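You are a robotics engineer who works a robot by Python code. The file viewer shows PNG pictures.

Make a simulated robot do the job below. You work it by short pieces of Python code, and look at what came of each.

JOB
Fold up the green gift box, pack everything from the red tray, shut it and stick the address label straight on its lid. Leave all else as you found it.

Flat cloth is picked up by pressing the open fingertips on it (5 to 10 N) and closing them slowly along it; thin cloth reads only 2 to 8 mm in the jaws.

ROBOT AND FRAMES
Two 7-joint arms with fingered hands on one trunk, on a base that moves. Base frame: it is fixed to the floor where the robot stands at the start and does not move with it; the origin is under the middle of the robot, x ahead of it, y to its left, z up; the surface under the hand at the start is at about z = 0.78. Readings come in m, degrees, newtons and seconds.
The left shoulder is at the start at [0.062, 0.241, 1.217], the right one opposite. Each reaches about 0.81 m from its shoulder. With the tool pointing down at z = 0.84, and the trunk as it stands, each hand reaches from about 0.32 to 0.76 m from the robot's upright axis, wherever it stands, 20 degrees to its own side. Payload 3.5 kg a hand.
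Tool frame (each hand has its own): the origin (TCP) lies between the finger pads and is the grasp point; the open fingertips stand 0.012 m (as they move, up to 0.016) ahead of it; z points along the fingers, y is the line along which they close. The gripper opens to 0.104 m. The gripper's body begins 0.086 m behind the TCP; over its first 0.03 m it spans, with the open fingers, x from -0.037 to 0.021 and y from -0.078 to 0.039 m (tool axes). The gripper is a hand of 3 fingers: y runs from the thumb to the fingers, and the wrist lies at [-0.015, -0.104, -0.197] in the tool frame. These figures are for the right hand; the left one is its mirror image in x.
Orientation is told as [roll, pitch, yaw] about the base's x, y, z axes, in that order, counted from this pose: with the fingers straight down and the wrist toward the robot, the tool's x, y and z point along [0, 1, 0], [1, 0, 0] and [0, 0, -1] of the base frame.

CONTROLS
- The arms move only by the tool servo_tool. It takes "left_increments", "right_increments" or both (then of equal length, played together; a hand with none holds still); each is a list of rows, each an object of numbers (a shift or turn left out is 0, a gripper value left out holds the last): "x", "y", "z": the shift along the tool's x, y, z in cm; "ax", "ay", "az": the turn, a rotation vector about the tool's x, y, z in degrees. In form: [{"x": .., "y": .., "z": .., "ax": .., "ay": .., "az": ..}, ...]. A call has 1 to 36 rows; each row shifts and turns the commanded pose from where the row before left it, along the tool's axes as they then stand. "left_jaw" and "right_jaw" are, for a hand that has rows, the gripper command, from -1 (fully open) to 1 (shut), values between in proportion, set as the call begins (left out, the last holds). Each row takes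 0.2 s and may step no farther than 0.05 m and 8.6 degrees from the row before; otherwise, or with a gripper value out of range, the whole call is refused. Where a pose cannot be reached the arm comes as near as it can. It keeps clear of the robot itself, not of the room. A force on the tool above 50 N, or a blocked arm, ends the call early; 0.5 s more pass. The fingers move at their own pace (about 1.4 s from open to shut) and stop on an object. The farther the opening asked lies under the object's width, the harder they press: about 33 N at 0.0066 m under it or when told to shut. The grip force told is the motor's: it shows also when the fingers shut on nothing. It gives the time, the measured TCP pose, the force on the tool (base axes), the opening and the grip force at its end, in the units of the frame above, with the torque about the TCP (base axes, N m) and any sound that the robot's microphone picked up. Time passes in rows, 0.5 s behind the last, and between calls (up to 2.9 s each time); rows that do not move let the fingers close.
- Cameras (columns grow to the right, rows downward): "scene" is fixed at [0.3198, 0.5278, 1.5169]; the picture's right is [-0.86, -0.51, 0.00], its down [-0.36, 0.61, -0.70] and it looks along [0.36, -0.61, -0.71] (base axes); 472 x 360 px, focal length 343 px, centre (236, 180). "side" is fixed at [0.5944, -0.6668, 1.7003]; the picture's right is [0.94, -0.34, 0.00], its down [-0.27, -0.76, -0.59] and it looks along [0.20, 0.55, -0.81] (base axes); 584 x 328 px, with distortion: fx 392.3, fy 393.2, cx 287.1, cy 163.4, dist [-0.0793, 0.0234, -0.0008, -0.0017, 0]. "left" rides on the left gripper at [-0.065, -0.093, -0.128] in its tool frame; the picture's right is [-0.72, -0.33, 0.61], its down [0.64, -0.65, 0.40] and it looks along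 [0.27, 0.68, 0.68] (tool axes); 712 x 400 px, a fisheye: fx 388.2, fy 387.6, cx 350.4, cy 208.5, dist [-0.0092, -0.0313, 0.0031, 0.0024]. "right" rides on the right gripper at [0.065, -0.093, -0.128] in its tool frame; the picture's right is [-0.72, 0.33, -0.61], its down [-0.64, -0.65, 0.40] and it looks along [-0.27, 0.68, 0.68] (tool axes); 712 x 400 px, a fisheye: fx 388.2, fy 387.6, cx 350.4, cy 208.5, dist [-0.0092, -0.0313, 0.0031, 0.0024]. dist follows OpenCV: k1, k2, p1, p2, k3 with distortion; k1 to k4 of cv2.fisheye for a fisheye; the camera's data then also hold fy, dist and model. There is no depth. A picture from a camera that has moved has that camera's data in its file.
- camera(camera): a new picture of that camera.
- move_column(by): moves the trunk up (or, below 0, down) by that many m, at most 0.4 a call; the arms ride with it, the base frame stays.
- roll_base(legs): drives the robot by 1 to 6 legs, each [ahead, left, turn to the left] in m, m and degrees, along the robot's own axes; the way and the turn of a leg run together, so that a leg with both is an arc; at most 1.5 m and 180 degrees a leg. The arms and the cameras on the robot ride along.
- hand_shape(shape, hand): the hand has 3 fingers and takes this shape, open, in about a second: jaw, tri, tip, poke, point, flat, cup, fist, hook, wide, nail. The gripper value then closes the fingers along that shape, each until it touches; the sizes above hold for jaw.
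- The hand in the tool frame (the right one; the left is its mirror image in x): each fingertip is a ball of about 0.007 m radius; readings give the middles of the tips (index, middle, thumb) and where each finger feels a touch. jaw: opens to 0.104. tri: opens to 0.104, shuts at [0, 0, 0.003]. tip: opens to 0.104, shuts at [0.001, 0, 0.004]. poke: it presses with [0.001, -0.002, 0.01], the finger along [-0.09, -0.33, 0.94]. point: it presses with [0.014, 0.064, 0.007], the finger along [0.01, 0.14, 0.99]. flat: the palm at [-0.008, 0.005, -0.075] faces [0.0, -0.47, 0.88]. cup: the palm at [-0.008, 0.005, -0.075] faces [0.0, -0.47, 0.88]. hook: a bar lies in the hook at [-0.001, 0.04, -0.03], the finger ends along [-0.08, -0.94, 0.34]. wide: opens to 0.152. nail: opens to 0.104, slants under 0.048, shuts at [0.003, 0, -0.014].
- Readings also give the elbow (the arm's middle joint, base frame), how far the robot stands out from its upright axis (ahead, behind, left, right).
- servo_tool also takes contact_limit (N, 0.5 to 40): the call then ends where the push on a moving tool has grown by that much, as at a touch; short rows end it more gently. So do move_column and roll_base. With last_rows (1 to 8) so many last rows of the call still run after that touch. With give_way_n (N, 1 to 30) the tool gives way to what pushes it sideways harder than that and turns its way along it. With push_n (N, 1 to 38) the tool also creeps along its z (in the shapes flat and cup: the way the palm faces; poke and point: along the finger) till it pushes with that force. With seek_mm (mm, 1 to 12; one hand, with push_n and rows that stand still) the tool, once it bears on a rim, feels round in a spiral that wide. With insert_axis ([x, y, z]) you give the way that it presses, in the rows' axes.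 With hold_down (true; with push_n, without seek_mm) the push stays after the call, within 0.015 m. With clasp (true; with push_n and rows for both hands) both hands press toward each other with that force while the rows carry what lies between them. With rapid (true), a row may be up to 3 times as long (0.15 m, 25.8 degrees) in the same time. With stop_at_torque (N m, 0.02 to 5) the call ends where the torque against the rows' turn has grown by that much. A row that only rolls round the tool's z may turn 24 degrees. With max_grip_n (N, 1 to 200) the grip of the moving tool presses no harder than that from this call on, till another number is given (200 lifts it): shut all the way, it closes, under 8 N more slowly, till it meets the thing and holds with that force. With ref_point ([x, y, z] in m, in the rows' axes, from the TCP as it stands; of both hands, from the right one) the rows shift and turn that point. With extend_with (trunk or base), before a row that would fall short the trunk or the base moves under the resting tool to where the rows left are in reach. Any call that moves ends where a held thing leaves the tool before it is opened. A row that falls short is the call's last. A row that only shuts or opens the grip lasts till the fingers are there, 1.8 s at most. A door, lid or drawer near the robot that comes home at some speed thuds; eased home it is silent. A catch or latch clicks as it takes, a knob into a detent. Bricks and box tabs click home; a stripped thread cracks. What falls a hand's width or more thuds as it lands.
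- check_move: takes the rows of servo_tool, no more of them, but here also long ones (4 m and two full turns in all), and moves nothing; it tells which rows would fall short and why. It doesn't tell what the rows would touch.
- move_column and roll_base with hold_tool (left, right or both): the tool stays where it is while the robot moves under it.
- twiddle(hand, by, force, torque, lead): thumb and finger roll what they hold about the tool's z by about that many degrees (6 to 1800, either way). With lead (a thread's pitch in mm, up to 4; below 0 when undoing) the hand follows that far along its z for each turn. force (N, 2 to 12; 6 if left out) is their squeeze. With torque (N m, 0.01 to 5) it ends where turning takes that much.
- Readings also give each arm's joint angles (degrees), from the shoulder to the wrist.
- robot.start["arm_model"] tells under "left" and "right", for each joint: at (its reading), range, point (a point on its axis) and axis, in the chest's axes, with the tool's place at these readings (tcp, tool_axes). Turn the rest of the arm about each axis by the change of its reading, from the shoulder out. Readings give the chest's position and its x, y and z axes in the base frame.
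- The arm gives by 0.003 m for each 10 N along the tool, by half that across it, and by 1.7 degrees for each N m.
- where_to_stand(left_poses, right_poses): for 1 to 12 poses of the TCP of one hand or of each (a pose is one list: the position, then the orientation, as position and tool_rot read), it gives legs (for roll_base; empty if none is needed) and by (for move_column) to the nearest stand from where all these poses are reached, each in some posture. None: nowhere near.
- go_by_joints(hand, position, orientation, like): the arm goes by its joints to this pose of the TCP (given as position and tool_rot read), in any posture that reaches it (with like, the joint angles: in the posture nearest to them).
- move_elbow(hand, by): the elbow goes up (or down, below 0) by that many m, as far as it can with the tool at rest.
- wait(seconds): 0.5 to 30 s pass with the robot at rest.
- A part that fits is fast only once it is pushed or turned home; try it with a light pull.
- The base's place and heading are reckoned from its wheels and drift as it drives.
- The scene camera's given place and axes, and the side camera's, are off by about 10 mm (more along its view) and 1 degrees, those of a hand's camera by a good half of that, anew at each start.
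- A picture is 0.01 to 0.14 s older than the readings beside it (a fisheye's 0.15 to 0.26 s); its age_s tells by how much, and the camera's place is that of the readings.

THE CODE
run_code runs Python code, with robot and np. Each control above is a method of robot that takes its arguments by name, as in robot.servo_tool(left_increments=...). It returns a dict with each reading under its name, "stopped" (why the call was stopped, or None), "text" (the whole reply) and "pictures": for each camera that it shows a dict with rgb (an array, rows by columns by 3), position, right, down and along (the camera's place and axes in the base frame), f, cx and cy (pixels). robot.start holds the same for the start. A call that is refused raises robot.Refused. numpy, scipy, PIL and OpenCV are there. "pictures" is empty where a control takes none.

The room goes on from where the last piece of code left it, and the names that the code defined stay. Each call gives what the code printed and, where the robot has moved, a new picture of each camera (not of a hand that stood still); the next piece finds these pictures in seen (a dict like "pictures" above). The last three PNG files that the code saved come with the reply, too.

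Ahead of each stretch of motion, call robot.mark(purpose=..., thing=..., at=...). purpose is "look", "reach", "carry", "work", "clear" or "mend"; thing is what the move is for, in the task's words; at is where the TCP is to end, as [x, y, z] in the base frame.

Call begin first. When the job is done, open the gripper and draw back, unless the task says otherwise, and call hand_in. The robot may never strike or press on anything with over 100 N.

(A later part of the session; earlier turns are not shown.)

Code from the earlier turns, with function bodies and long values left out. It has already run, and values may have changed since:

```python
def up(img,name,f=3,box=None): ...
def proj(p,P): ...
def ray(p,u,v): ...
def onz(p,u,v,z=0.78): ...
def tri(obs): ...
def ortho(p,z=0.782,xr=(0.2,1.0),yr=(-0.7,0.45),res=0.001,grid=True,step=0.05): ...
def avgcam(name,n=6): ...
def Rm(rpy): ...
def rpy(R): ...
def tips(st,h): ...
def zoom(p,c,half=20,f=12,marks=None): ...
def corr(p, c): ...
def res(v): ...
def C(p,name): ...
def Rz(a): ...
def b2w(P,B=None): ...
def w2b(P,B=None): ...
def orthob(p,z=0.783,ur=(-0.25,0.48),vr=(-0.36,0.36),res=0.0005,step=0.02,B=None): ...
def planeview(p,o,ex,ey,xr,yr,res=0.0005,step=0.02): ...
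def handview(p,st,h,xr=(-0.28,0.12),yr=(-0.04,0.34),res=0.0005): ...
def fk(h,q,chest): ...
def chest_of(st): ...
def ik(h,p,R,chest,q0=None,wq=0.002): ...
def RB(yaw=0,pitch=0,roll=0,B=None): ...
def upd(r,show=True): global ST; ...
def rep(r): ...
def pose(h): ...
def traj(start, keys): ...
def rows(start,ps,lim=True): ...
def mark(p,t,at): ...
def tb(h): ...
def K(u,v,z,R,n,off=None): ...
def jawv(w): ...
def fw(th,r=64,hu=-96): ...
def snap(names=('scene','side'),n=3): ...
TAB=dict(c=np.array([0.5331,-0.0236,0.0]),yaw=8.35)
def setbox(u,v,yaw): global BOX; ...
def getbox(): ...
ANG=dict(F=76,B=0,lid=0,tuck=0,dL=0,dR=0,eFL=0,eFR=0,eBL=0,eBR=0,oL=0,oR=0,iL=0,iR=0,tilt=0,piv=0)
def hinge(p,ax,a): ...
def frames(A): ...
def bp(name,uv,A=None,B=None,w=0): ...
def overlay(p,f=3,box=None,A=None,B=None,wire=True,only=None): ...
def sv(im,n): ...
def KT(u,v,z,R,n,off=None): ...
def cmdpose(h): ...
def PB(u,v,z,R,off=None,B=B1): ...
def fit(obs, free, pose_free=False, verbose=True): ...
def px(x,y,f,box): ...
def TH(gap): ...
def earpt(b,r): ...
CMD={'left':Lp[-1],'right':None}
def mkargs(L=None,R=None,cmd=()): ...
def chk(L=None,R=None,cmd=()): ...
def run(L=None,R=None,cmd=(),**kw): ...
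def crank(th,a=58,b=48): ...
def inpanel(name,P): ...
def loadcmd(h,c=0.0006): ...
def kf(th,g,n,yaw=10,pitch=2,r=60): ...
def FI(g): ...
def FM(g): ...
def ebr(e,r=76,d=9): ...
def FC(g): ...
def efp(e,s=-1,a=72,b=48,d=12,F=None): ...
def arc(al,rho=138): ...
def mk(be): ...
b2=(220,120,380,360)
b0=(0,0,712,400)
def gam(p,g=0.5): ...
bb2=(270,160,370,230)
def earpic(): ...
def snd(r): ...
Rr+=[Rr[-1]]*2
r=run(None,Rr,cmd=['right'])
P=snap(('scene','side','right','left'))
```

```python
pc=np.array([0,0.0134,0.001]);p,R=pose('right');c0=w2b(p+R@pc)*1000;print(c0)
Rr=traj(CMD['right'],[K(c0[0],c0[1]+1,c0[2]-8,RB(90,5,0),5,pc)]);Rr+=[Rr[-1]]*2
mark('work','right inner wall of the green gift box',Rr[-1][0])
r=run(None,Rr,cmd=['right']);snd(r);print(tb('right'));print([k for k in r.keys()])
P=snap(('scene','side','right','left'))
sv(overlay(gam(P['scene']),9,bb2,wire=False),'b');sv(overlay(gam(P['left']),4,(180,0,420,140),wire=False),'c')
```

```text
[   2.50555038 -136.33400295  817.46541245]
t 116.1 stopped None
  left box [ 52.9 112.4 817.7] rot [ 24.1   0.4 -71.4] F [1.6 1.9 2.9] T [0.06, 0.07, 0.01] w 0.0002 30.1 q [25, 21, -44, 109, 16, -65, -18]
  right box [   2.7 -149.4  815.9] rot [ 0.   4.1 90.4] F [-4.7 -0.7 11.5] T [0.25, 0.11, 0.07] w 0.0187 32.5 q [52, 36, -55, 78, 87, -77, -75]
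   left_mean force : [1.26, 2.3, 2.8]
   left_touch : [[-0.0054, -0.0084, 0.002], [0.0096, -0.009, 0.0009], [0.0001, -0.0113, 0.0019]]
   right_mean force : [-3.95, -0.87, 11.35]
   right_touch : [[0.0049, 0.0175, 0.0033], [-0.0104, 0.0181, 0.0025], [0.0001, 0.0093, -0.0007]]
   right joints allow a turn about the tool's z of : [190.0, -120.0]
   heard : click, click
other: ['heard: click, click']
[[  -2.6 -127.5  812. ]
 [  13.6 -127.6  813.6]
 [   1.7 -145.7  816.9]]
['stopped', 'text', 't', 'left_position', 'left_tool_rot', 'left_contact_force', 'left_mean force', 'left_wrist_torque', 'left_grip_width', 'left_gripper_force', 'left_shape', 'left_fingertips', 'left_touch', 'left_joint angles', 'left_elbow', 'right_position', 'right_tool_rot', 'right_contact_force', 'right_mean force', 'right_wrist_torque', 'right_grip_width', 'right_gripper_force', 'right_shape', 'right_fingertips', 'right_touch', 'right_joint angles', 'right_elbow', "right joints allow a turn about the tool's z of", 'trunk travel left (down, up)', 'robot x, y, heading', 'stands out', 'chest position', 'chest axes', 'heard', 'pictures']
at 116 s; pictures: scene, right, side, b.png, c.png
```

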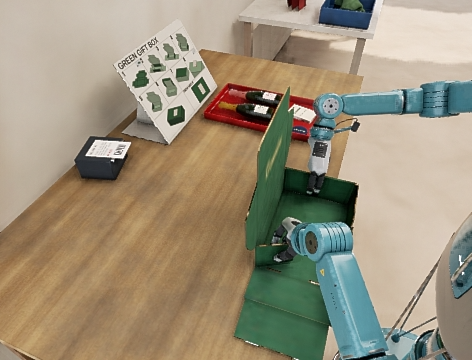

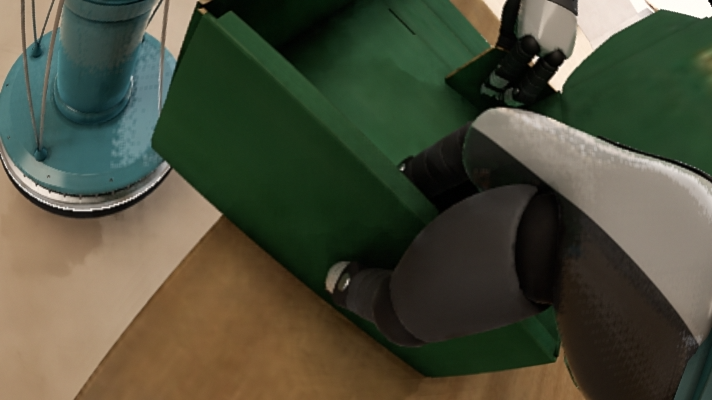

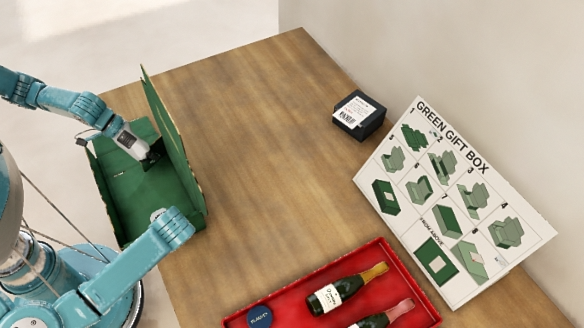

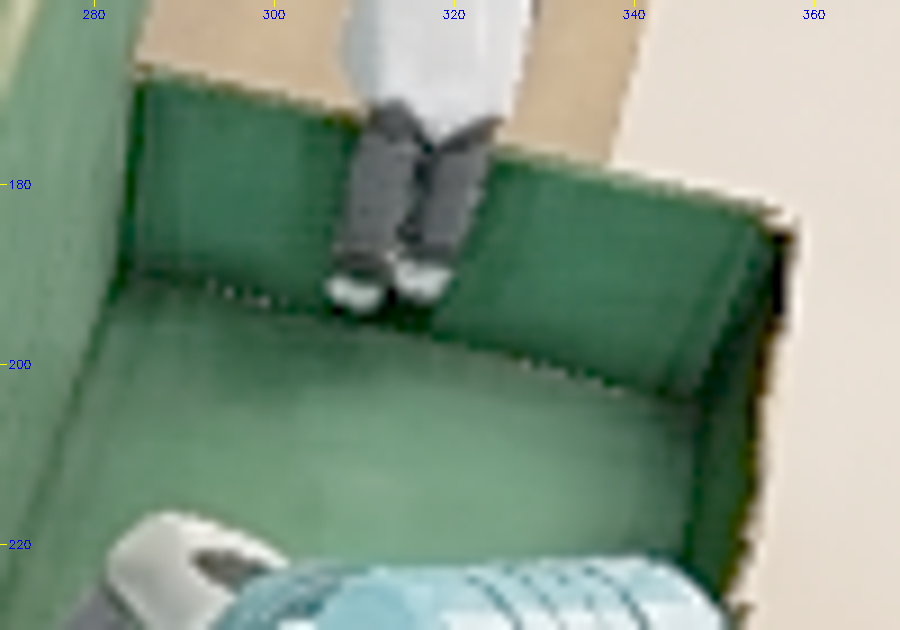

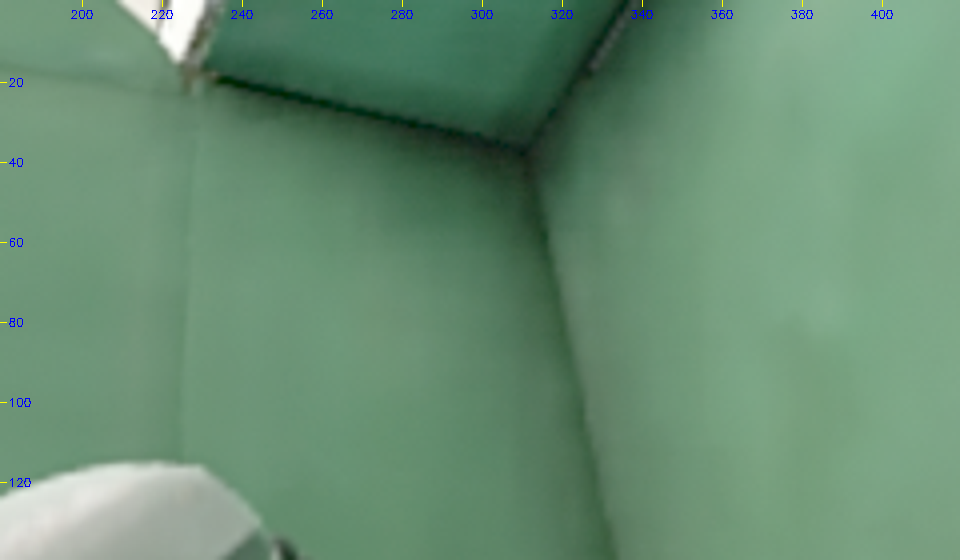

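```python
ANG.update(iR=180,oR=90,eFR=90,eBR=90,F=86,B=88)
b1=(70,55,240,280)
sv(overlay(P['side'],4.5,b1,wire=False),'a');sv(overlay(P['scene'],4,b2,wire=False),'b');sv(overlay(gam(P['left'],0.7),1.5,wire=False),'c')
```

```text
at 116 s; pictures: a.png, b.png, c.png
```

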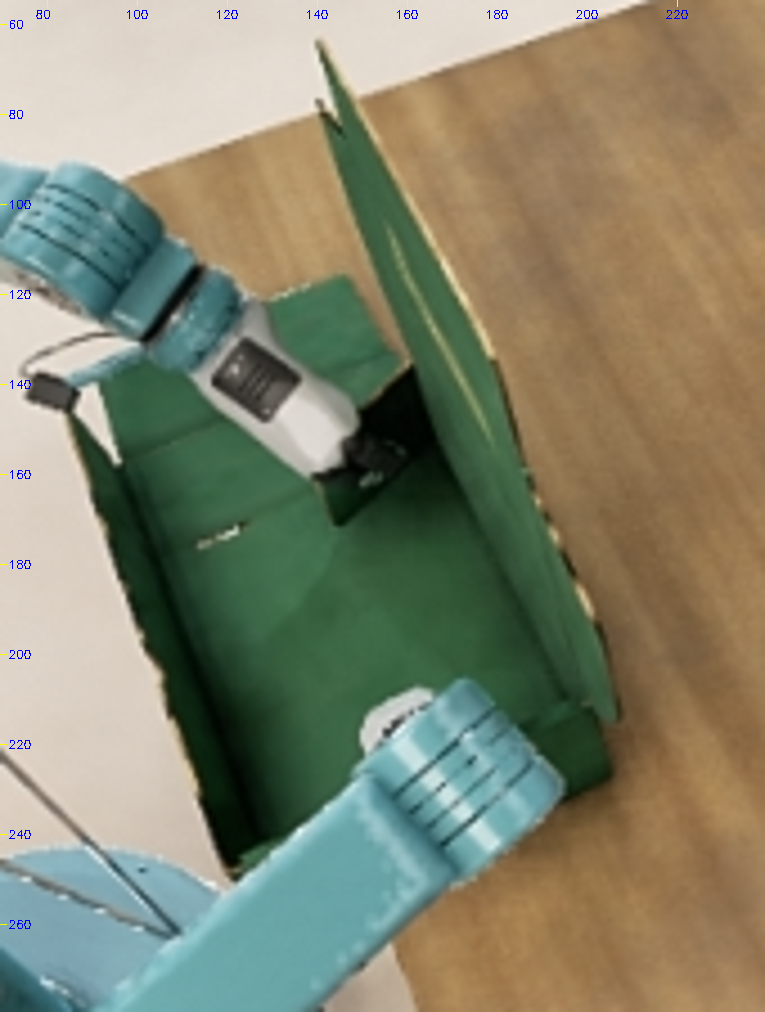

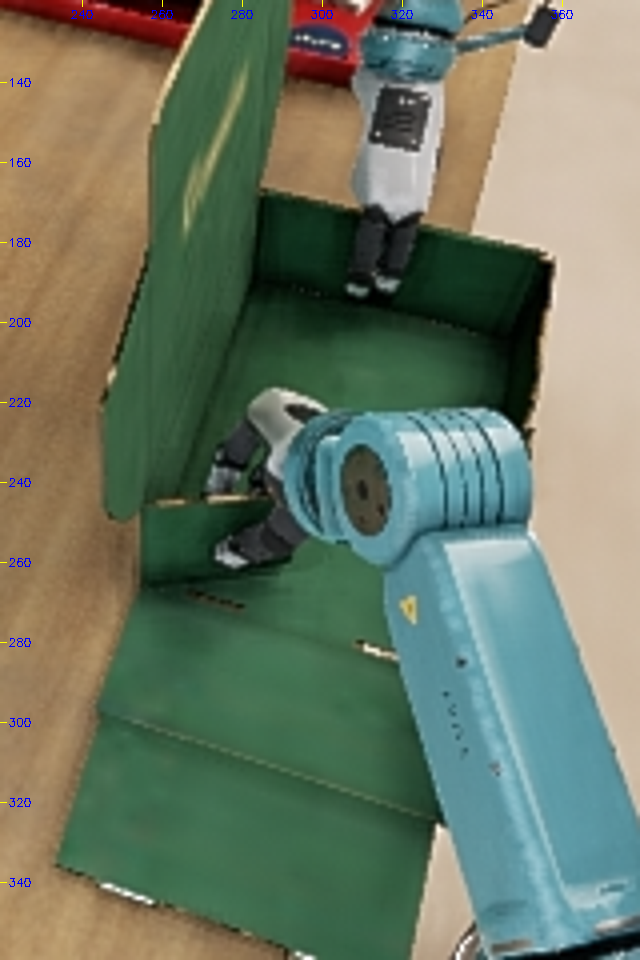

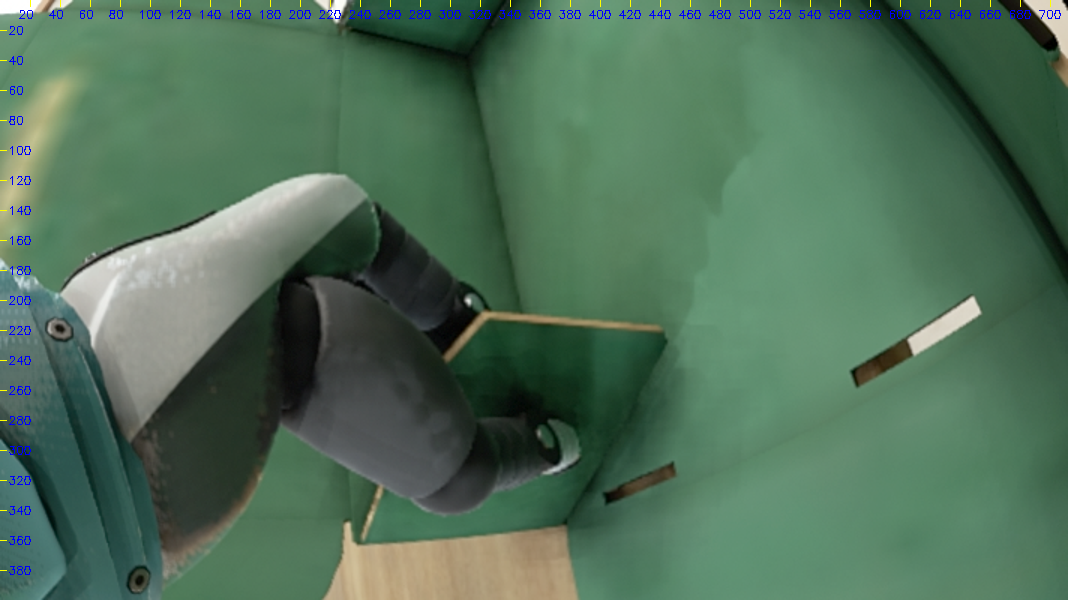

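```python
s_,c_,l_=P['side'],P['scene'],P['left'];S45=lambda x,y:px(x,y,4.5,b1);C4=lambda x,y:px(x,y,4,b2);L15=lambda x,y:px(x,y,1.5,b0)
obs=[(s_,'iL',(90.5,314),S45(344,273)),(s_,'oL',(-97.5,228),S45(121,465)),(s_,'oR',(97.5,-144),S45(613,775)),(s_,'F',(-177,-141),S45(231,877)),(s_,'eBL',(101,232),S45(337,525)),(s_,'dL',(336,206),S45(318,102)),(s_,'dR',(336,-206),S45(605,628)),
(c_,'iL',(90.5,314),C4(58,864)),(c_,'oL',(97.5,228),C4(98,709)),(c_,'F',(-177,-141),C4(554,259)),(c_,'oL',(-97.5,228),C4(440,821)),(c_,'base',(96,144),C4(140,584)),
(l_,'base',(-68,137),L15(977,304)),(l_,'base',(-33,137),L15(855,379)),(l_,'base',(33,137),L15(674,469)),(l_,'base',(68,137),L15(607,498))]
fit(obs,['F','B','eBL'],True);print(tb('left'),tb('right'))
def ebl(e,a=76,b=50,d=8.5):
    B=np.radians(ANG['B']);t=np.radians(e);n=np.array([-np.sin(B),0,np.cos(B)]);w=np.array([np.cos(B),0,np.sin(B)]);y=np.array([0,1,0])
    return np.array([96,141,782])+b*w+a*(np.sin(t)*n+np.cos(t)*y)+d*(-np.cos(t)*n+np.sin(t)*y)
t60=TH(60)
L1=traj(CMD['left'],[K(*ebl(116,62,36),RB(-76,0,24),2,TH(24)),K(*ebl(122,73,46),RB(-84,0,24),2,TH(54)),K(*ebl(131),RB(-88,0,24),2,t60)])
L2=traj(L1[-1],[K(*ebl(150),RB(-91,0,25),3,t60),K(*ebl(168),RB(-93,0,26),3,t60)])
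print([(w2b(p+R@t60)*1000).round(0).tolist() for p,R in L1+L2]);print([(w2b(p+R@FC(60))*1000).round(0).tolist() for p,R in L1+L2])
print(chk(L1+L2,None,cmd=['left']))
```

```text
{'F': 86.2, 'B': 86.9, 'eBL': 117.4} [-96.8  -0.6   2. ] res [0.6, 0.4, -1.3, 0.1, -0.3, 0.4, -0.8, -0.7, -0.1, 0.2, 0.6, -1.3, -0.5, 0.6, -0.7, -0.1, -0.8, 0.9, -0.3, -0.3, 0.8, 1.6, 0.3, 1.5, -0.2, -0.4, 0.8, -1.0, -0.7, 0.4, -2.1, 0.9]
[[ 48.8 110.3 813.2]
 [ 61.8 116.2 820.5]
 [ 47.6 123.8 815.5]] [[   2.3 -133.   812. ]
 [  18.5 -132.8  813.6]
 [   7.  -151.2  816.9]]
[[38.0, 140.0, 817.0], [34.0, 139.0, 821.0], [32.0, 128.0, 827.0], [32.0, 113.0, 832.0], [34.0, 103.0, 834.0], [36.0, 98.0, 835.0], [40.0, 93.0, 835.0], [47.0, 86.0, 835.0], [53.0, 79.0, 834.0], [61.0, 75.0, 834.0], [70.0, 71.0, 834.0], [75.0, 68.0, 833.0]]
[[58.0, 69.0, 815.0], [50.0, 67.0, 820.0], [43.0, 54.0, 825.0], [38.0, 39.0, 830.0], [36.0, 29.0, 833.0], [36.0, 24.0, 834.0], [39.0, 19.0, 834.0], [44.0, 12.0, 833.0], [50.0, 5.0, 833.0], [57.0, 1.0, 832.0], [64.0, -3.0, 832.0], [69.0, -5.0, 832.0]]
check: every row is in reach
True
at 116 s; pictures: scene, side
```

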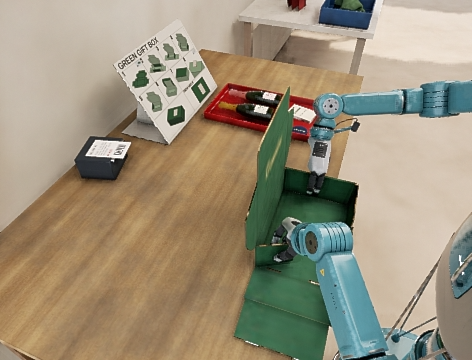

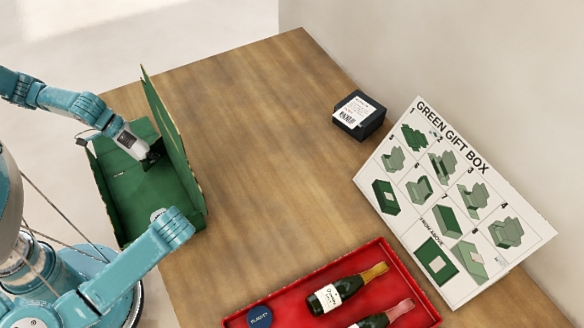

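```python
mark('work','left back ear of the green gift box',L2[-1][0])
r=run([CMD['left']]+L1,None,cmd=['left'],left_jaw=jawv(60));print(tb('left'))
if r['stopped'] is None:
    r=run(L2,None,cmd=['left'],contact_limit=4);snd(r);print(tb('left'))
P=snap(('scene','side','left'));ANG['eBL']=165
sv(overlay(P['side'],4.5,b1),'a');sv(overlay(P['scene'],4,b2),'b');sv(overlay(gam(P['left'],0.7),1.5),'c')
```

```text
t 121.4 stopped None
  left box [ 35.   60.7 837.9] rot [ 24.    0.1 -88.2] F [-0.2  0.3  0.5] T [-0.01, 0.01, 0.01] w 0.0644 0.0 q [32, 21, -49, 108, 30, -64, -31]
  right box [   8.2 -154.7  816. ] rot [-0.1  4.1 91.4] F [-4.8  0.8 10.4] T [0.2, 0.08, 0.03] w 0.018 33.2 q [52, 36, -55, 78, 87, -77, -75]
   left_touch : [None, None, [0.003, -0.0383, 0.0042]]
   right_touch : [[0.0045, 0.0178, 0.0032], [-0.0109, 0.0178, 0.0016], [0.0007, 0.0082, -0.0013]]
   left joints allow a turn about the tool's z of : [200.0, -60.0]
[[ 31.5  23.8 832.4]
 [ 48.2  24.5 838.4]
 [ 35.5 104.8 835.1]]
t 123.7 stopped None
  left box [ 71.   31.5 835.6] rot [ 25.5   0.1 -93.1] F [-0.3  1.1 -0.3] T [0.03, -0.01, 0.01] w 0.0639 0.0 q [39, 17, -50, 96, 36, -60, -40]
  right box [   8.3 -154.7  815.9] rot [-0.1  4.1 91.3] F [-3.7 -0.  10.6] T [0.23, 0.1, 0.03] w 0.018 33.0 q [52, 36, -55, 78, 87, -77, -75]
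   left_touch : [None, None, [0.0057, -0.0471, 0.0106]]
   right_touch : [[0.0046, 0.0181, 0.0028], [-0.0097, 0.0173, 0.0019], [0.0014, 0.0077, -0.0005]]
   left joints allow a turn about the tool's z of : [170.0, -50.0]
other: []
[[ 64.5  -4.9 829.9]
 [ 81.1  -5.7 836.4]
 [ 75.3  76.3 833.3]]
at 124 s; pictures: scene, left, side, a.png, b.png, c.png
```

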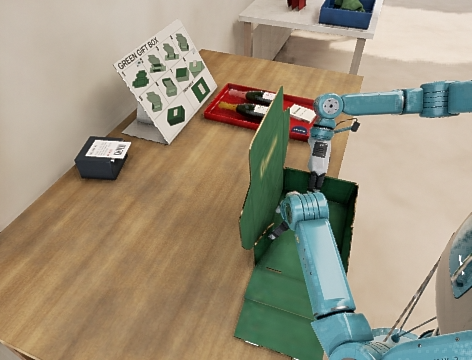

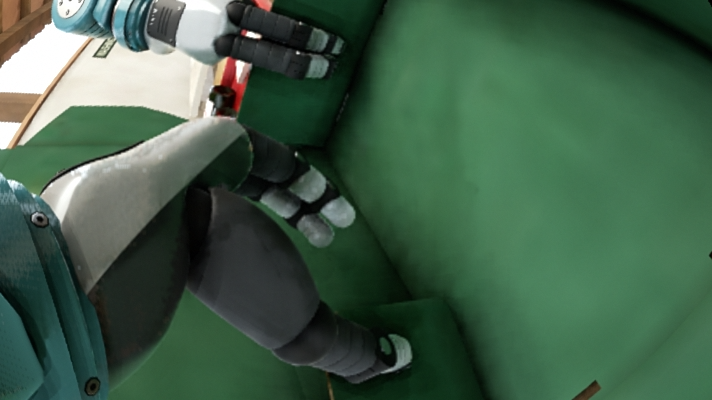

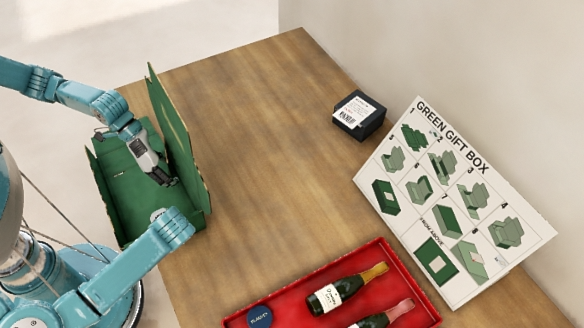

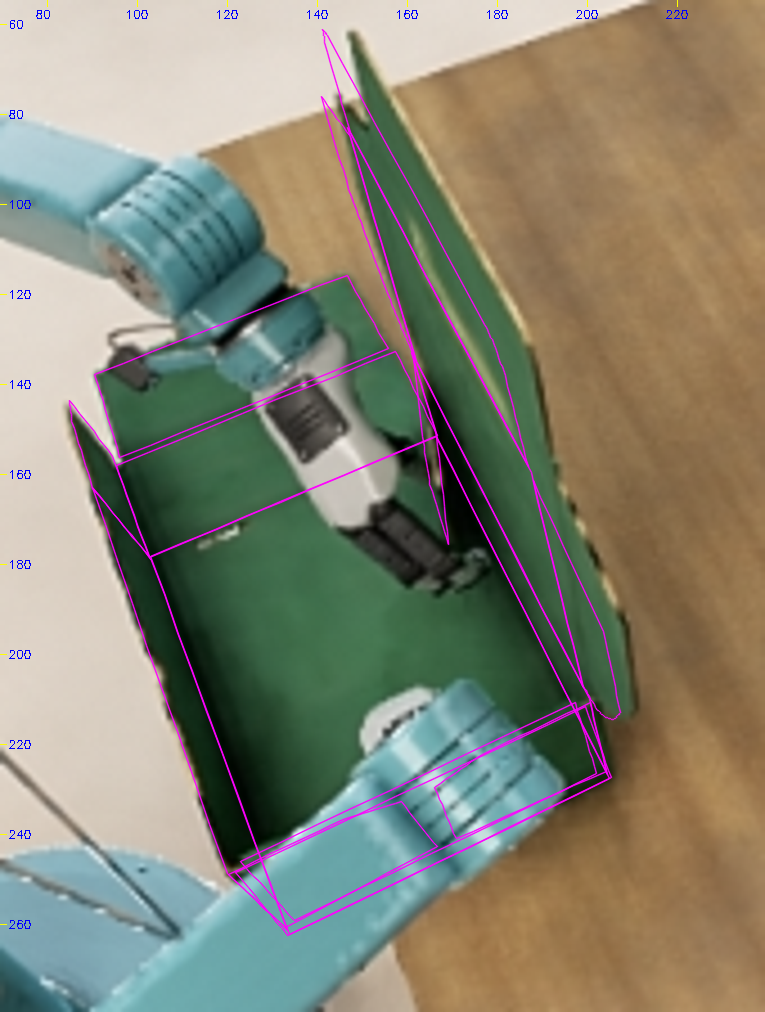

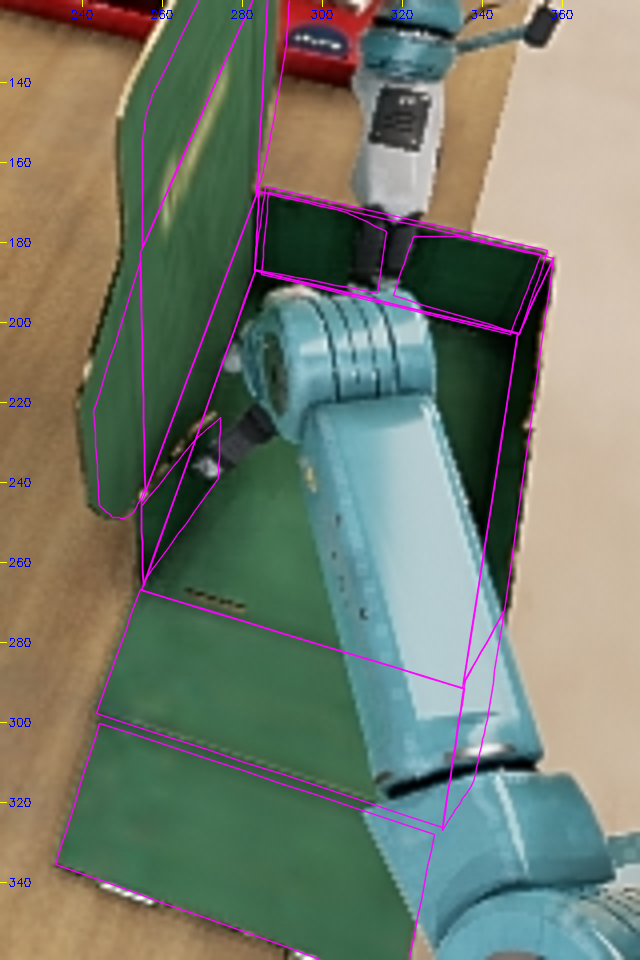

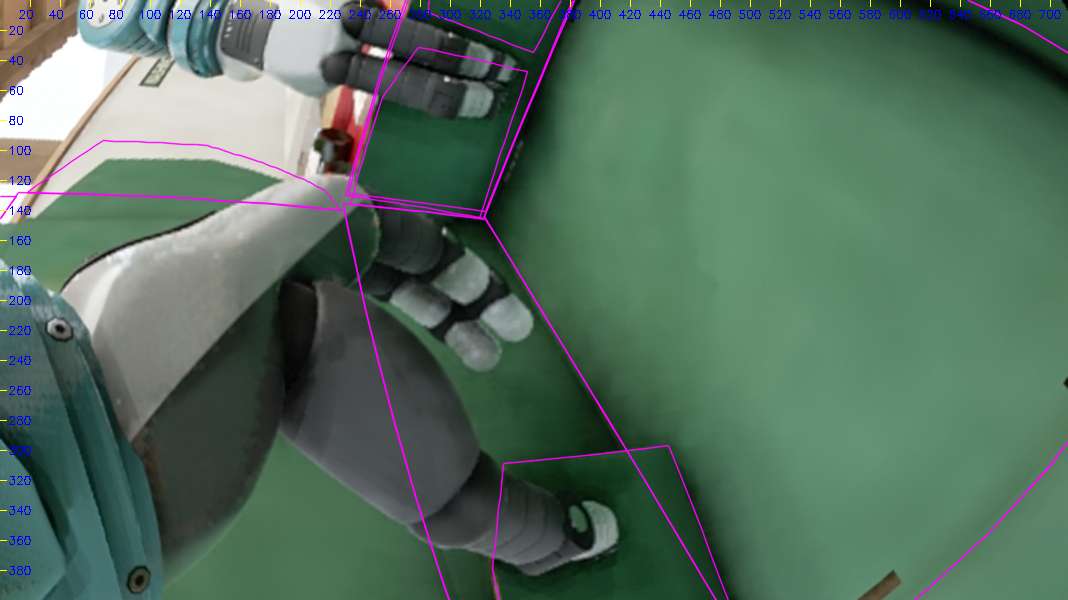

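```python
ANG['B']=84.6
def FCl(g): return np.array([0.0025,(g/2+7)/1000,0.0035])
ol=FCl(70);t70=TH(78)
k1=[K(*ebl(173),RB(-93,0,26),1,TH(72)),K(*ebl(150),RB(-91,0,24),2,t70),K(*ebl(115),RB(-88,0,22),2,t70),K(*ebl(80,78),RB(-85,0,20),2,t70),
    K(-25,165,846,RB(-80,0,17),3,ol),K(-62,238,850,RB(-76,0,13),2,ol),K(-108,250,848,RB(-75,0,10),2,ol),K(-126,232,836,RB(-76,0,8),1,ol),K(*efp(0,1,d=18),RB(-77,0,7),1,ol)]
k1+=[K(*efp(e,1,a=74,d=d),RB(-y,0,be),2,ol) for e,d,y,be in ((35,17,81,6),(70,13,87,5),(105,12,95,3),(140,15,102,0),(171,16,106,-2))]
L=traj(pose('left'),k1)
print(len(L),[(w2b(p+R@ol)*1000).round(0).tolist() for p,R in L])
if chk(L,None):
    mark('work','left front ear of the green gift box',L[-1][0])
    r=run(L,None,left_jaw=jawv(70));print(tb('left'))
    P=snap(('scene','side','left'));ANG.update(eBL=85,eFL=170)
    sv(overlay(P['side'],4.5,b1),'a');sv(overlay(P['scene'],4,b2),'b');sv(overlay(gam(P['left'],0.7),1.5),'c')
```

```text
26 [[81.0, -18.0, 834.0], [72.0, -15.0, 835.0], [56.0, -9.0, 837.0], [42.0, 7.0, 838.0], [34.0, 29.0, 839.0], [35.0, 51.0, 839.0], [36.0, 75.0, 839.0], [25.0, 103.0, 841.0], [-0.0, 133.0, 843.0], [-25.0, 165.0, 846.0], [-43.0, 207.0, 849.0], [-62.0, 238.0, 850.0], [-85.0, 247.0, 849.0], [-108.0, 250.0, 848.0], [-126.0, 232.0, 836.0], [-117.0, 213.0, 829.0], [-96.0, 212.0, 830.0], [-71.0, 211.0, 832.0], [-49.0, 199.0, 833.0], [-34.0, 179.0, 834.0], [-27.0, 156.0, 835.0], [-25.0, 133.0, 835.0], [-31.0, 112.0, 834.0], [-40.0, 94.0, 834.0], [-57.0, 79.0, 833.0], [-72.0, 70.0, 832.0]]
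check: left hand would fall short: row 14 (row 14: joint 4 at its end (1 is at the shoulder); short by 0.005 m and 0.0 degrees; another posture of the arm reaches the last pose; with extend_with the robot looks for a place from which the rows are in reach)
left fingertips at the last pose, as now bent (base frame): [[0.347, 0.024, 0.831], [0.364, 0.022, 0.831], [0.361, 0.105, 0.832]]
at 124 s; pictures: scene, side
```

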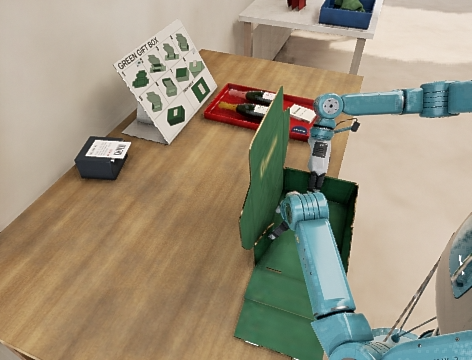

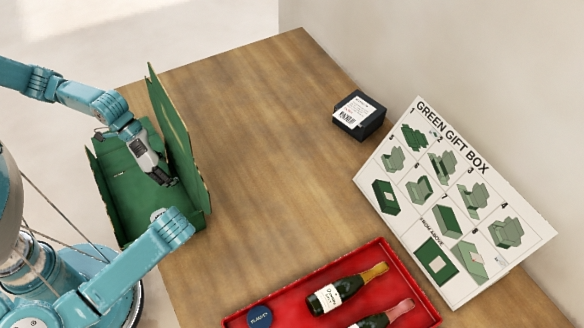

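```python
k1=[K(*ebl(173),RB(-93,0,26),1,TH(72)),K(*ebl(150),RB(-91,0,23),2,t70),K(*ebl(115),RB(-89,0,19),2,t70),K(*ebl(80,78),RB(-88,0,14),2,t70),
    K(-25,165,846,RB(-88,0,8),3,ol),K(-62,238,848,RB(-89,0,4),2,ol),K(-106,249,845,RB(-90,0,2),2,ol),K(-125,232,836,RB(-90,0,2),1,ol),K(*efp(0,1,d=19),RB(-90,0,2),1,ol)]
k1+=[K(*efp(e,1,a=74,d=d),RB(-y,0,be),2,ol) for e,d,y,be in ((35,18,90,3),(70,14,91,3),(105,13,94,2),(140,16,97,0),(171,17,99,-2))]
L=traj(pose('left'),k1)
if chk(L,None):
    mark('work','left front ear of the green gift box',L[-1][0])
    r=run(L,None,left_jaw=jawv(70));print(tb('left'))
    P=snap(('scene','side','left'));ANG.update(eBL=85,eFL=170)
    sv(overlay(P['side'],4.5,b1),'a');sv(overlay(P['scene'],4,b2),'b');sv(overlay(gam(P['left'],0.7),1.5),'c')
```

```text
check: every row is in reach
t 129.3 stopped None
  left box [-64.5 112.2 832.7] rot [ -1.9   0.1 -99. ] F [-0.2  0.4  0.7] T [-0.01, 0.0, 0.02] w 0.0694 0.1 q [31, 30, -46, 112, 62, -76, -35]
  right box [  10.  -156.7  814.9] rot [-0.3  4.3 91.1] F [ 0.6 -2.4  8.7] T [0.17, 0.06, 0.01] w 0.018 33.3 q [52, 36, -55, 78, 87, -77, -75]
   left_touch : [[-0.0139, 0.051, -0.0228], None, None]
   right_touch : [[0.0059, 0.0172, 0.0022], [-0.0117, 0.0181, 0.0018], [-0.0008, 0.0065, -0.0009]]
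   left joints allow a turn about the tool's z of : [180.0, -110.0]
[[-77.3  71.9 829.1]
 [-60.6  68.7 828.5]
 [-57.3 154.4 829.5]]
at 129 s; pictures: scene, left, side, a.png, b.png, c.png
```

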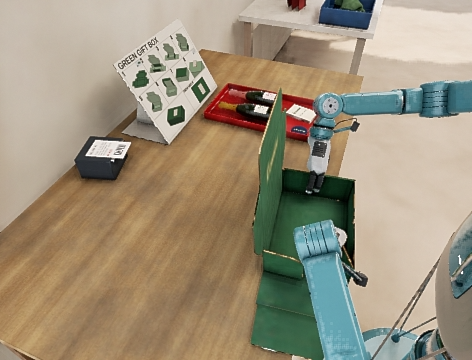

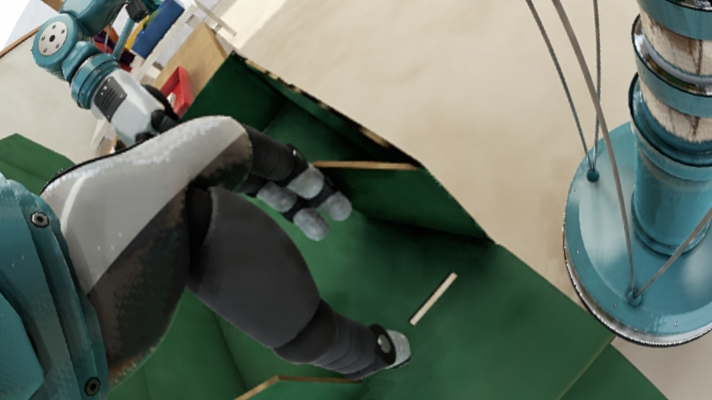

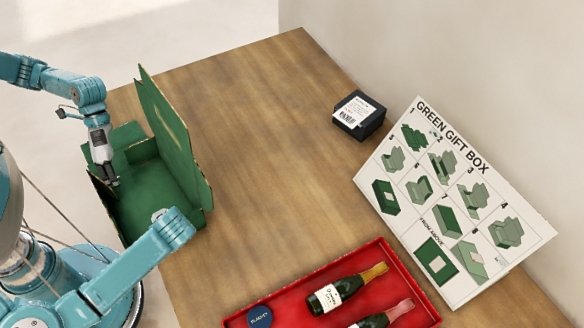

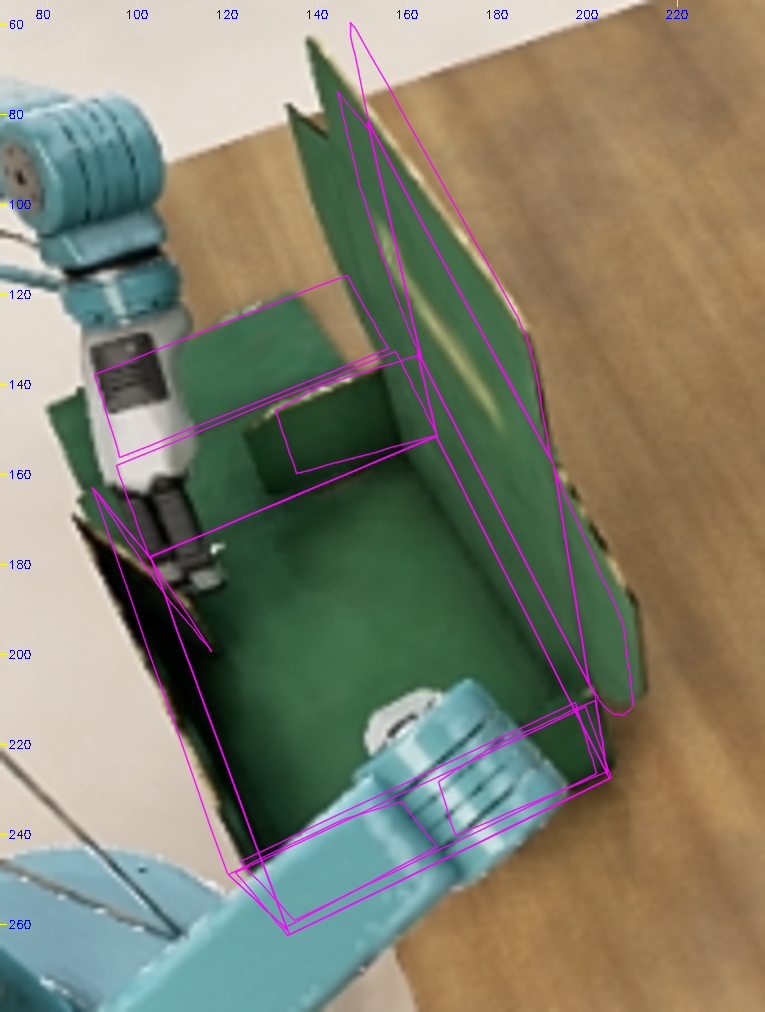

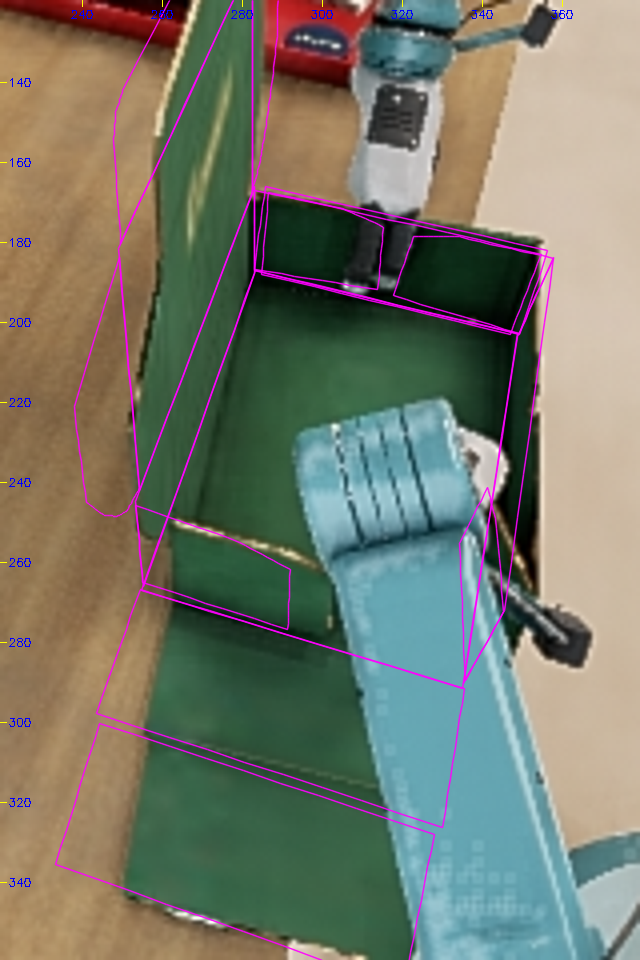

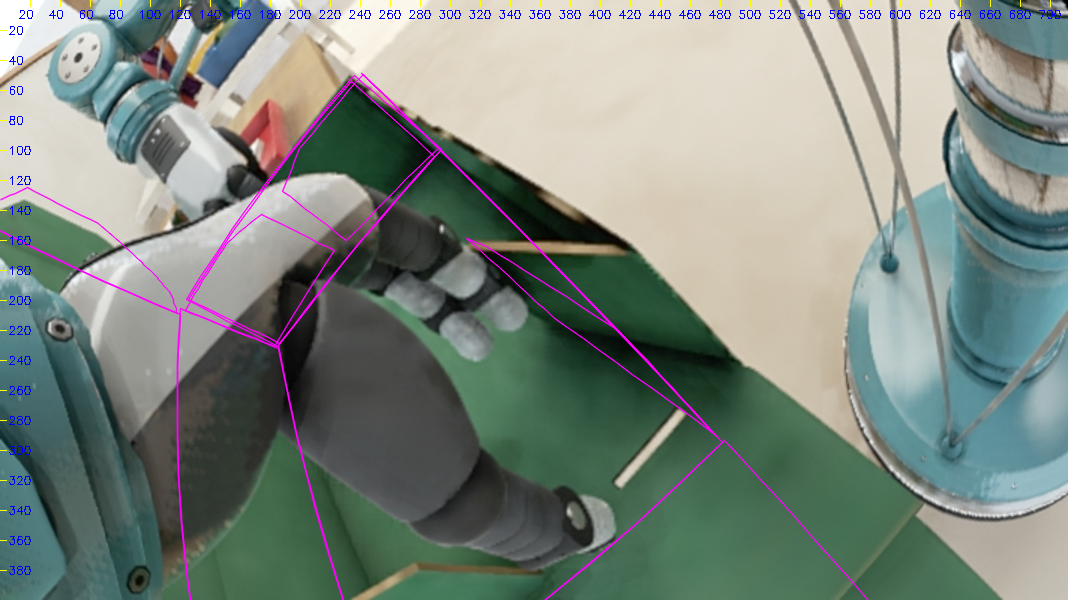

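```python
s_,c_,l_=P['side'],P['scene'],P['left']
obs=[(s_,'iL',(90.5,314),S45(289,291)),(s_,'iL',(-90.5,314),S45(47,409)),(s_,'oR',(97.5,-144),S45(617,762)),(s_,'F',(-177,141),S45(73,516)),(s_,'eBL',(101,232),S45(270,494)),(s_,'eBL',(162,232),S45(244,430)),(s_,'dL',(336,206),S45(289,104)),(s_,'dR',(336,-206),S45(637,603)),
(c_,'iL',(90.5,314),C4(123,895)),(c_,'oL',(97.5,228),C4(146,738)),(c_,'F',(-177,-141),C4(542,240)),(c_,'base',(96,144),C4(172,606)),
(l_,'base',(-68,137),L15(682,412)),(l_,'base',(-33,137),L15(618,485)),(l_,'F',(-177,141),L15(634,250)),(l_,'oL',(-97.5,228),L15(920,506)),(l_,'eBL',(173,203),L15(416,568)),(l_,'F',(-177,-141),L15(350,77)),(l_,'eFL',(-175,180),L15(515,247))]
fit(obs,['F','B','eBL','eFL'],True);print(tb('left'),tb('right'))
sv(overlay(P['side'],4.5,b1),'a');sv(overlay(gam(P['left'],0.7),1.5),'c')
print('edge',[(w2b(b2w([-0.139,v/1000,0.78],TAB))*1000).round(0)[:2] for v in (-144,0,144,282,366)])
```

```text
{'F': 91.5, 'B': 96.4, 'eBL': 88.5, 'eFL': 153.0} [-106.8   -6.3    8. ] res [-0.5, 1.0, -1.9, 1.3, -0.6, 0.9, -0.6, 0.5, 0.2, 5.6, -3.2, 8.4, -20.1, 8.3, -21.4, 11.5, 2.6, 0.4, 1.4, -0.1, -1.5, -0.1, 2.1, 0.4, -1.7, 0.1, -1.1, 0.1, -2.9, -4.5, 7.6, -3.9, -22.4, 12.7, -2.9, 4.6, 3.1, 1.1]
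[[-58.6  83.8 829.1]
 [-42.3  78.9 828.5]
 [-30.2 163.8 829.5]] [[  -1.1 -131.3  810.4]
 [  17.2 -130.2  811.1]
 [   4.7 -149.6  816.1]]
edge [array([ -51., -132.]), array([-31.,  11.]), array([-11., 153.]), array([  8., 290.]), array([ 20., 373.])]
at 129 s; pictures: a.png, c.png
```

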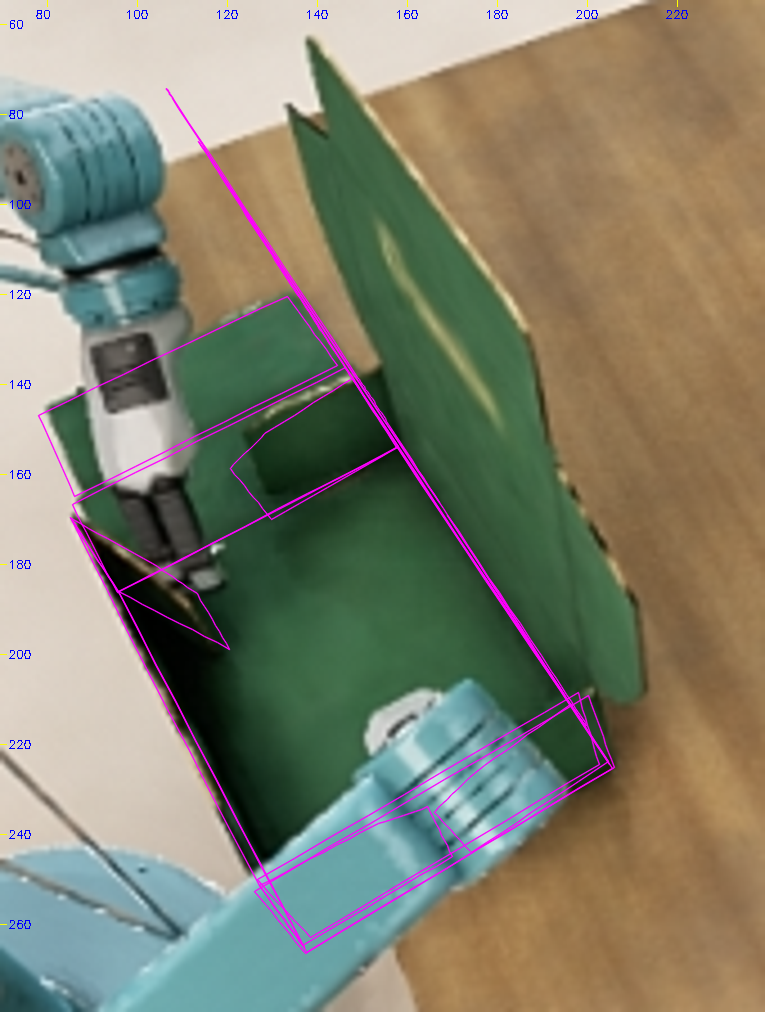

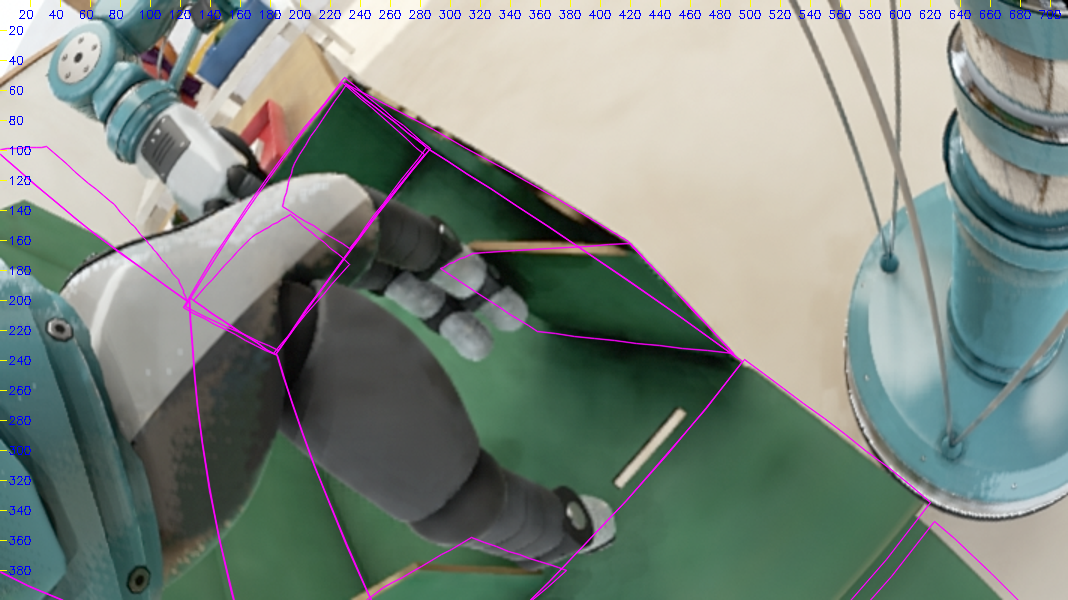

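```python
obs[16]=(l_,'eBL',(162,232),L15(416,568));ANG.update(B=84.6,F=86)
fit(obs,['F','B','eBL','eFL'],True);print(tb('left'),tb('right'))
sv(overlay(P['side'],4.5,b1),'a');sv(overlay(gam(P['left'],0.7),1.5),'c')
print('edge',[(w2b(b2w([-0.139,v/1000,0.78],TAB))*1000).round(0)[:2] for v in (-144,0,144,282,366)])
```

```text
{'F': 91.2, 'B': 86.0, 'eBL': 84.8, 'eFL': 153.1} [-107.7   -7.2    7.2] res [0.6, 1.0, -1.0, 0.7, -1.2, 2.1, -0.4, 0.3, -1.7, 0.8, -1.5, 1.3, -3.3, 1.2, -3.7, 2.1, 1.3, -0.9, 0.7, -1.2, -0.3, 0.2, 1.9, -0.4, -2.6, 1.4, -2.5, 0.8, -3.1, -3.0, 5.7, 0.4, -3.2, 1.5, -0.7, 2.2, 3.2, 1.2]
[[-58.7  83.8 829.1]
 [-42.4  79.1 828.5]
 [-31.4 164.1 829.5]] [[   1.6 -130.5  810.4]
 [  19.8 -129.2  811.1]
 [   7.6 -148.7  816.1]]
edge [array([ -48., -132.]), array([-30.,  11.]), array([-12., 154.]), array([  5., 291.]), array([ 16., 374.])]
at 129 s; pictures: a.png, c.png
```

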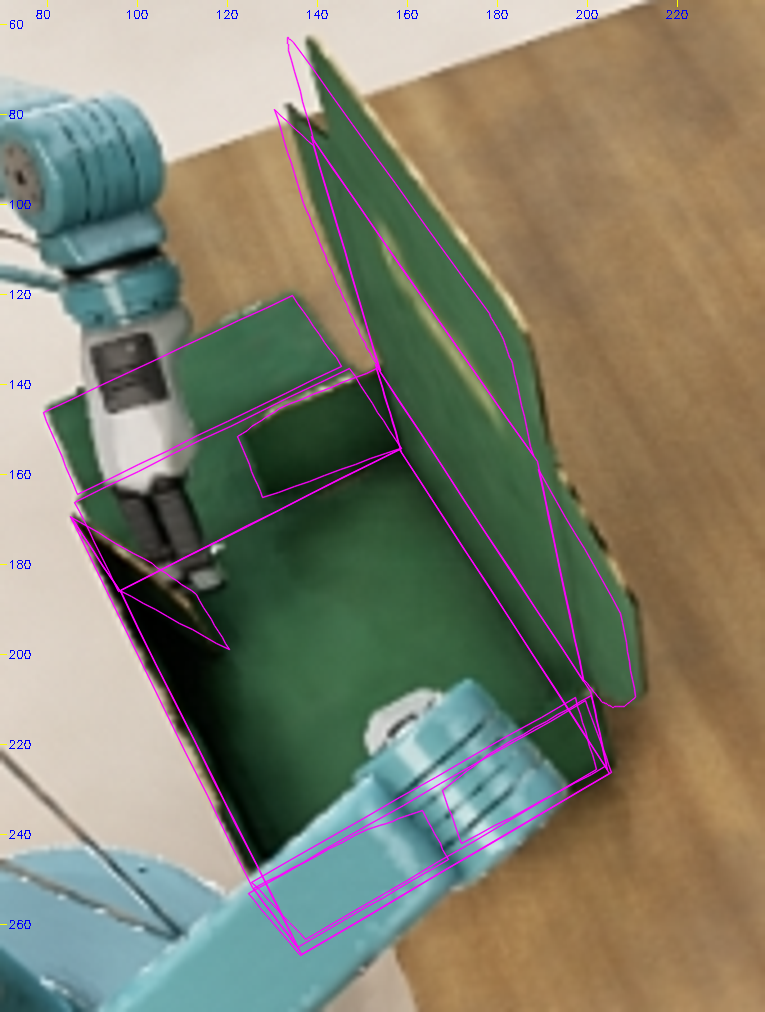

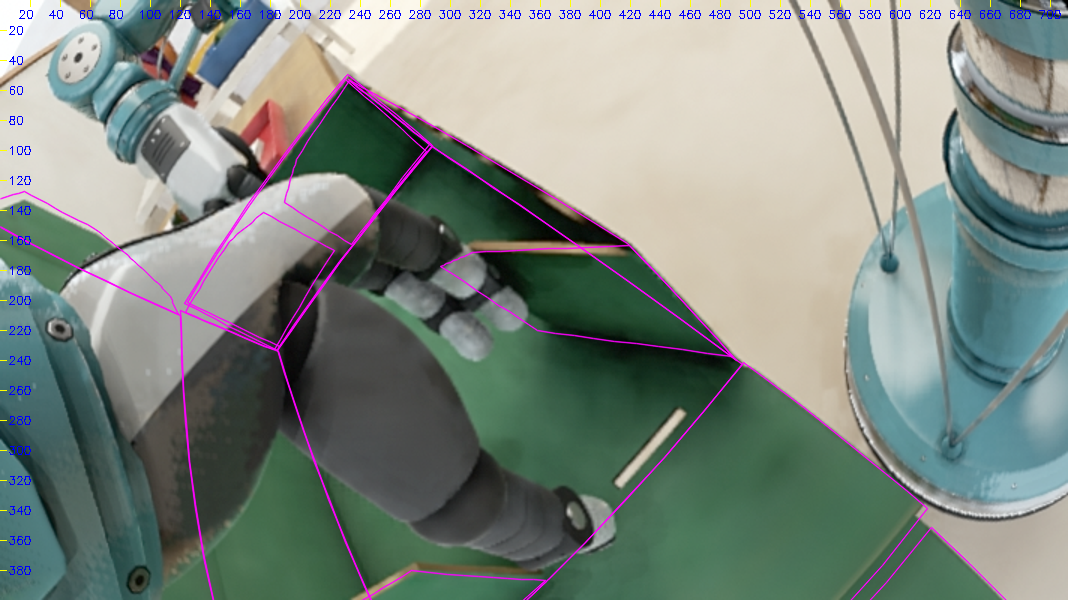

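```python
ANG['B']=84.6;ANG['F']=88
pr,Rr0=CMD['right'];Rp=[(pr-np.array([0,0,0.004]),Rr0),(pr-np.array([0,0,0.008]),Rr0)]
k1=[K(*efp(160,1,a=74,d=17),RB(-101,0,-2),3,ol),K(*efp(172,1,a=74,d=16),RB(-99,0,-2),2,ol),K(*efp(172,1,a=74,d=16),RB(-99,0,-2),1,ol),
    K(*efp(135,1,a=74,d=16),RB(-97,0,2),2,ol),K(*efp(100,1,a=74,d=16),RB(-95,0,7),2,ol),K(-40,192,840,RB(-95,0,14),2,ol),K(-92,255,832,RB(-95,0,30),3,ol)]
L=traj(pose('left'),k1)
def arcL(al,rho=138): t=np.radians(al);return 144+rho*np.cos(t),782+rho*np.sin(t)
def liftL(be=58):
    return [K(-124,280,790,RB(-92,0,be-10),3,ol),K(-114,282,750,RB(-90,0,be),2,ol),K(-74,282,742,RB(-88,0,be),2,ol),
      K(-62,281,790,RB(-88,-8,be-2),2,ol),K(-45,*arcL(20),RB(-88,-22,be-6),2,ol),K(-18,*arcL(40),RB(-88,-40,42),4,ol),K(5,*arcL(57),RB(-88,-51,32),3,ol)]
L2=traj(L[-1],liftL())
print(len(L),len(L2));ok=chk(L+L2,None)
if ok and chk(L,Rp,cmd=['right']):
    mark('work','left front ear of the green gift box',L[-1][0])
    r=run(L,Rp,cmd=['right']);print(tb('left'))
    P=snap(('scene','side','left'));ANG.update(eBL=85,eFL=85)
    sv(overlay(P['side'],4.5,b1),'a');sv(overlay(P['scene'],4,b2),'b');sv(overlay(gam(P['left'],0.7),1.5),'c')
```

```text
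15 18
check: left hand would fall short: row 15 (row 15: joint 4 at its end (1 is at the shoulder); short by 0.011 m and 2.0 degrees; another posture of the arm reaches the last pose; with extend_with the robot looks for a place from which the rows are in reach)
left fingertips at the last pose, as now bent (base frame): [[0.367, 0.159, 0.897], [0.378, 0.17, 0.903], [0.354, 0.215, 0.833]]
at 129 s; pictures: scene, side
```

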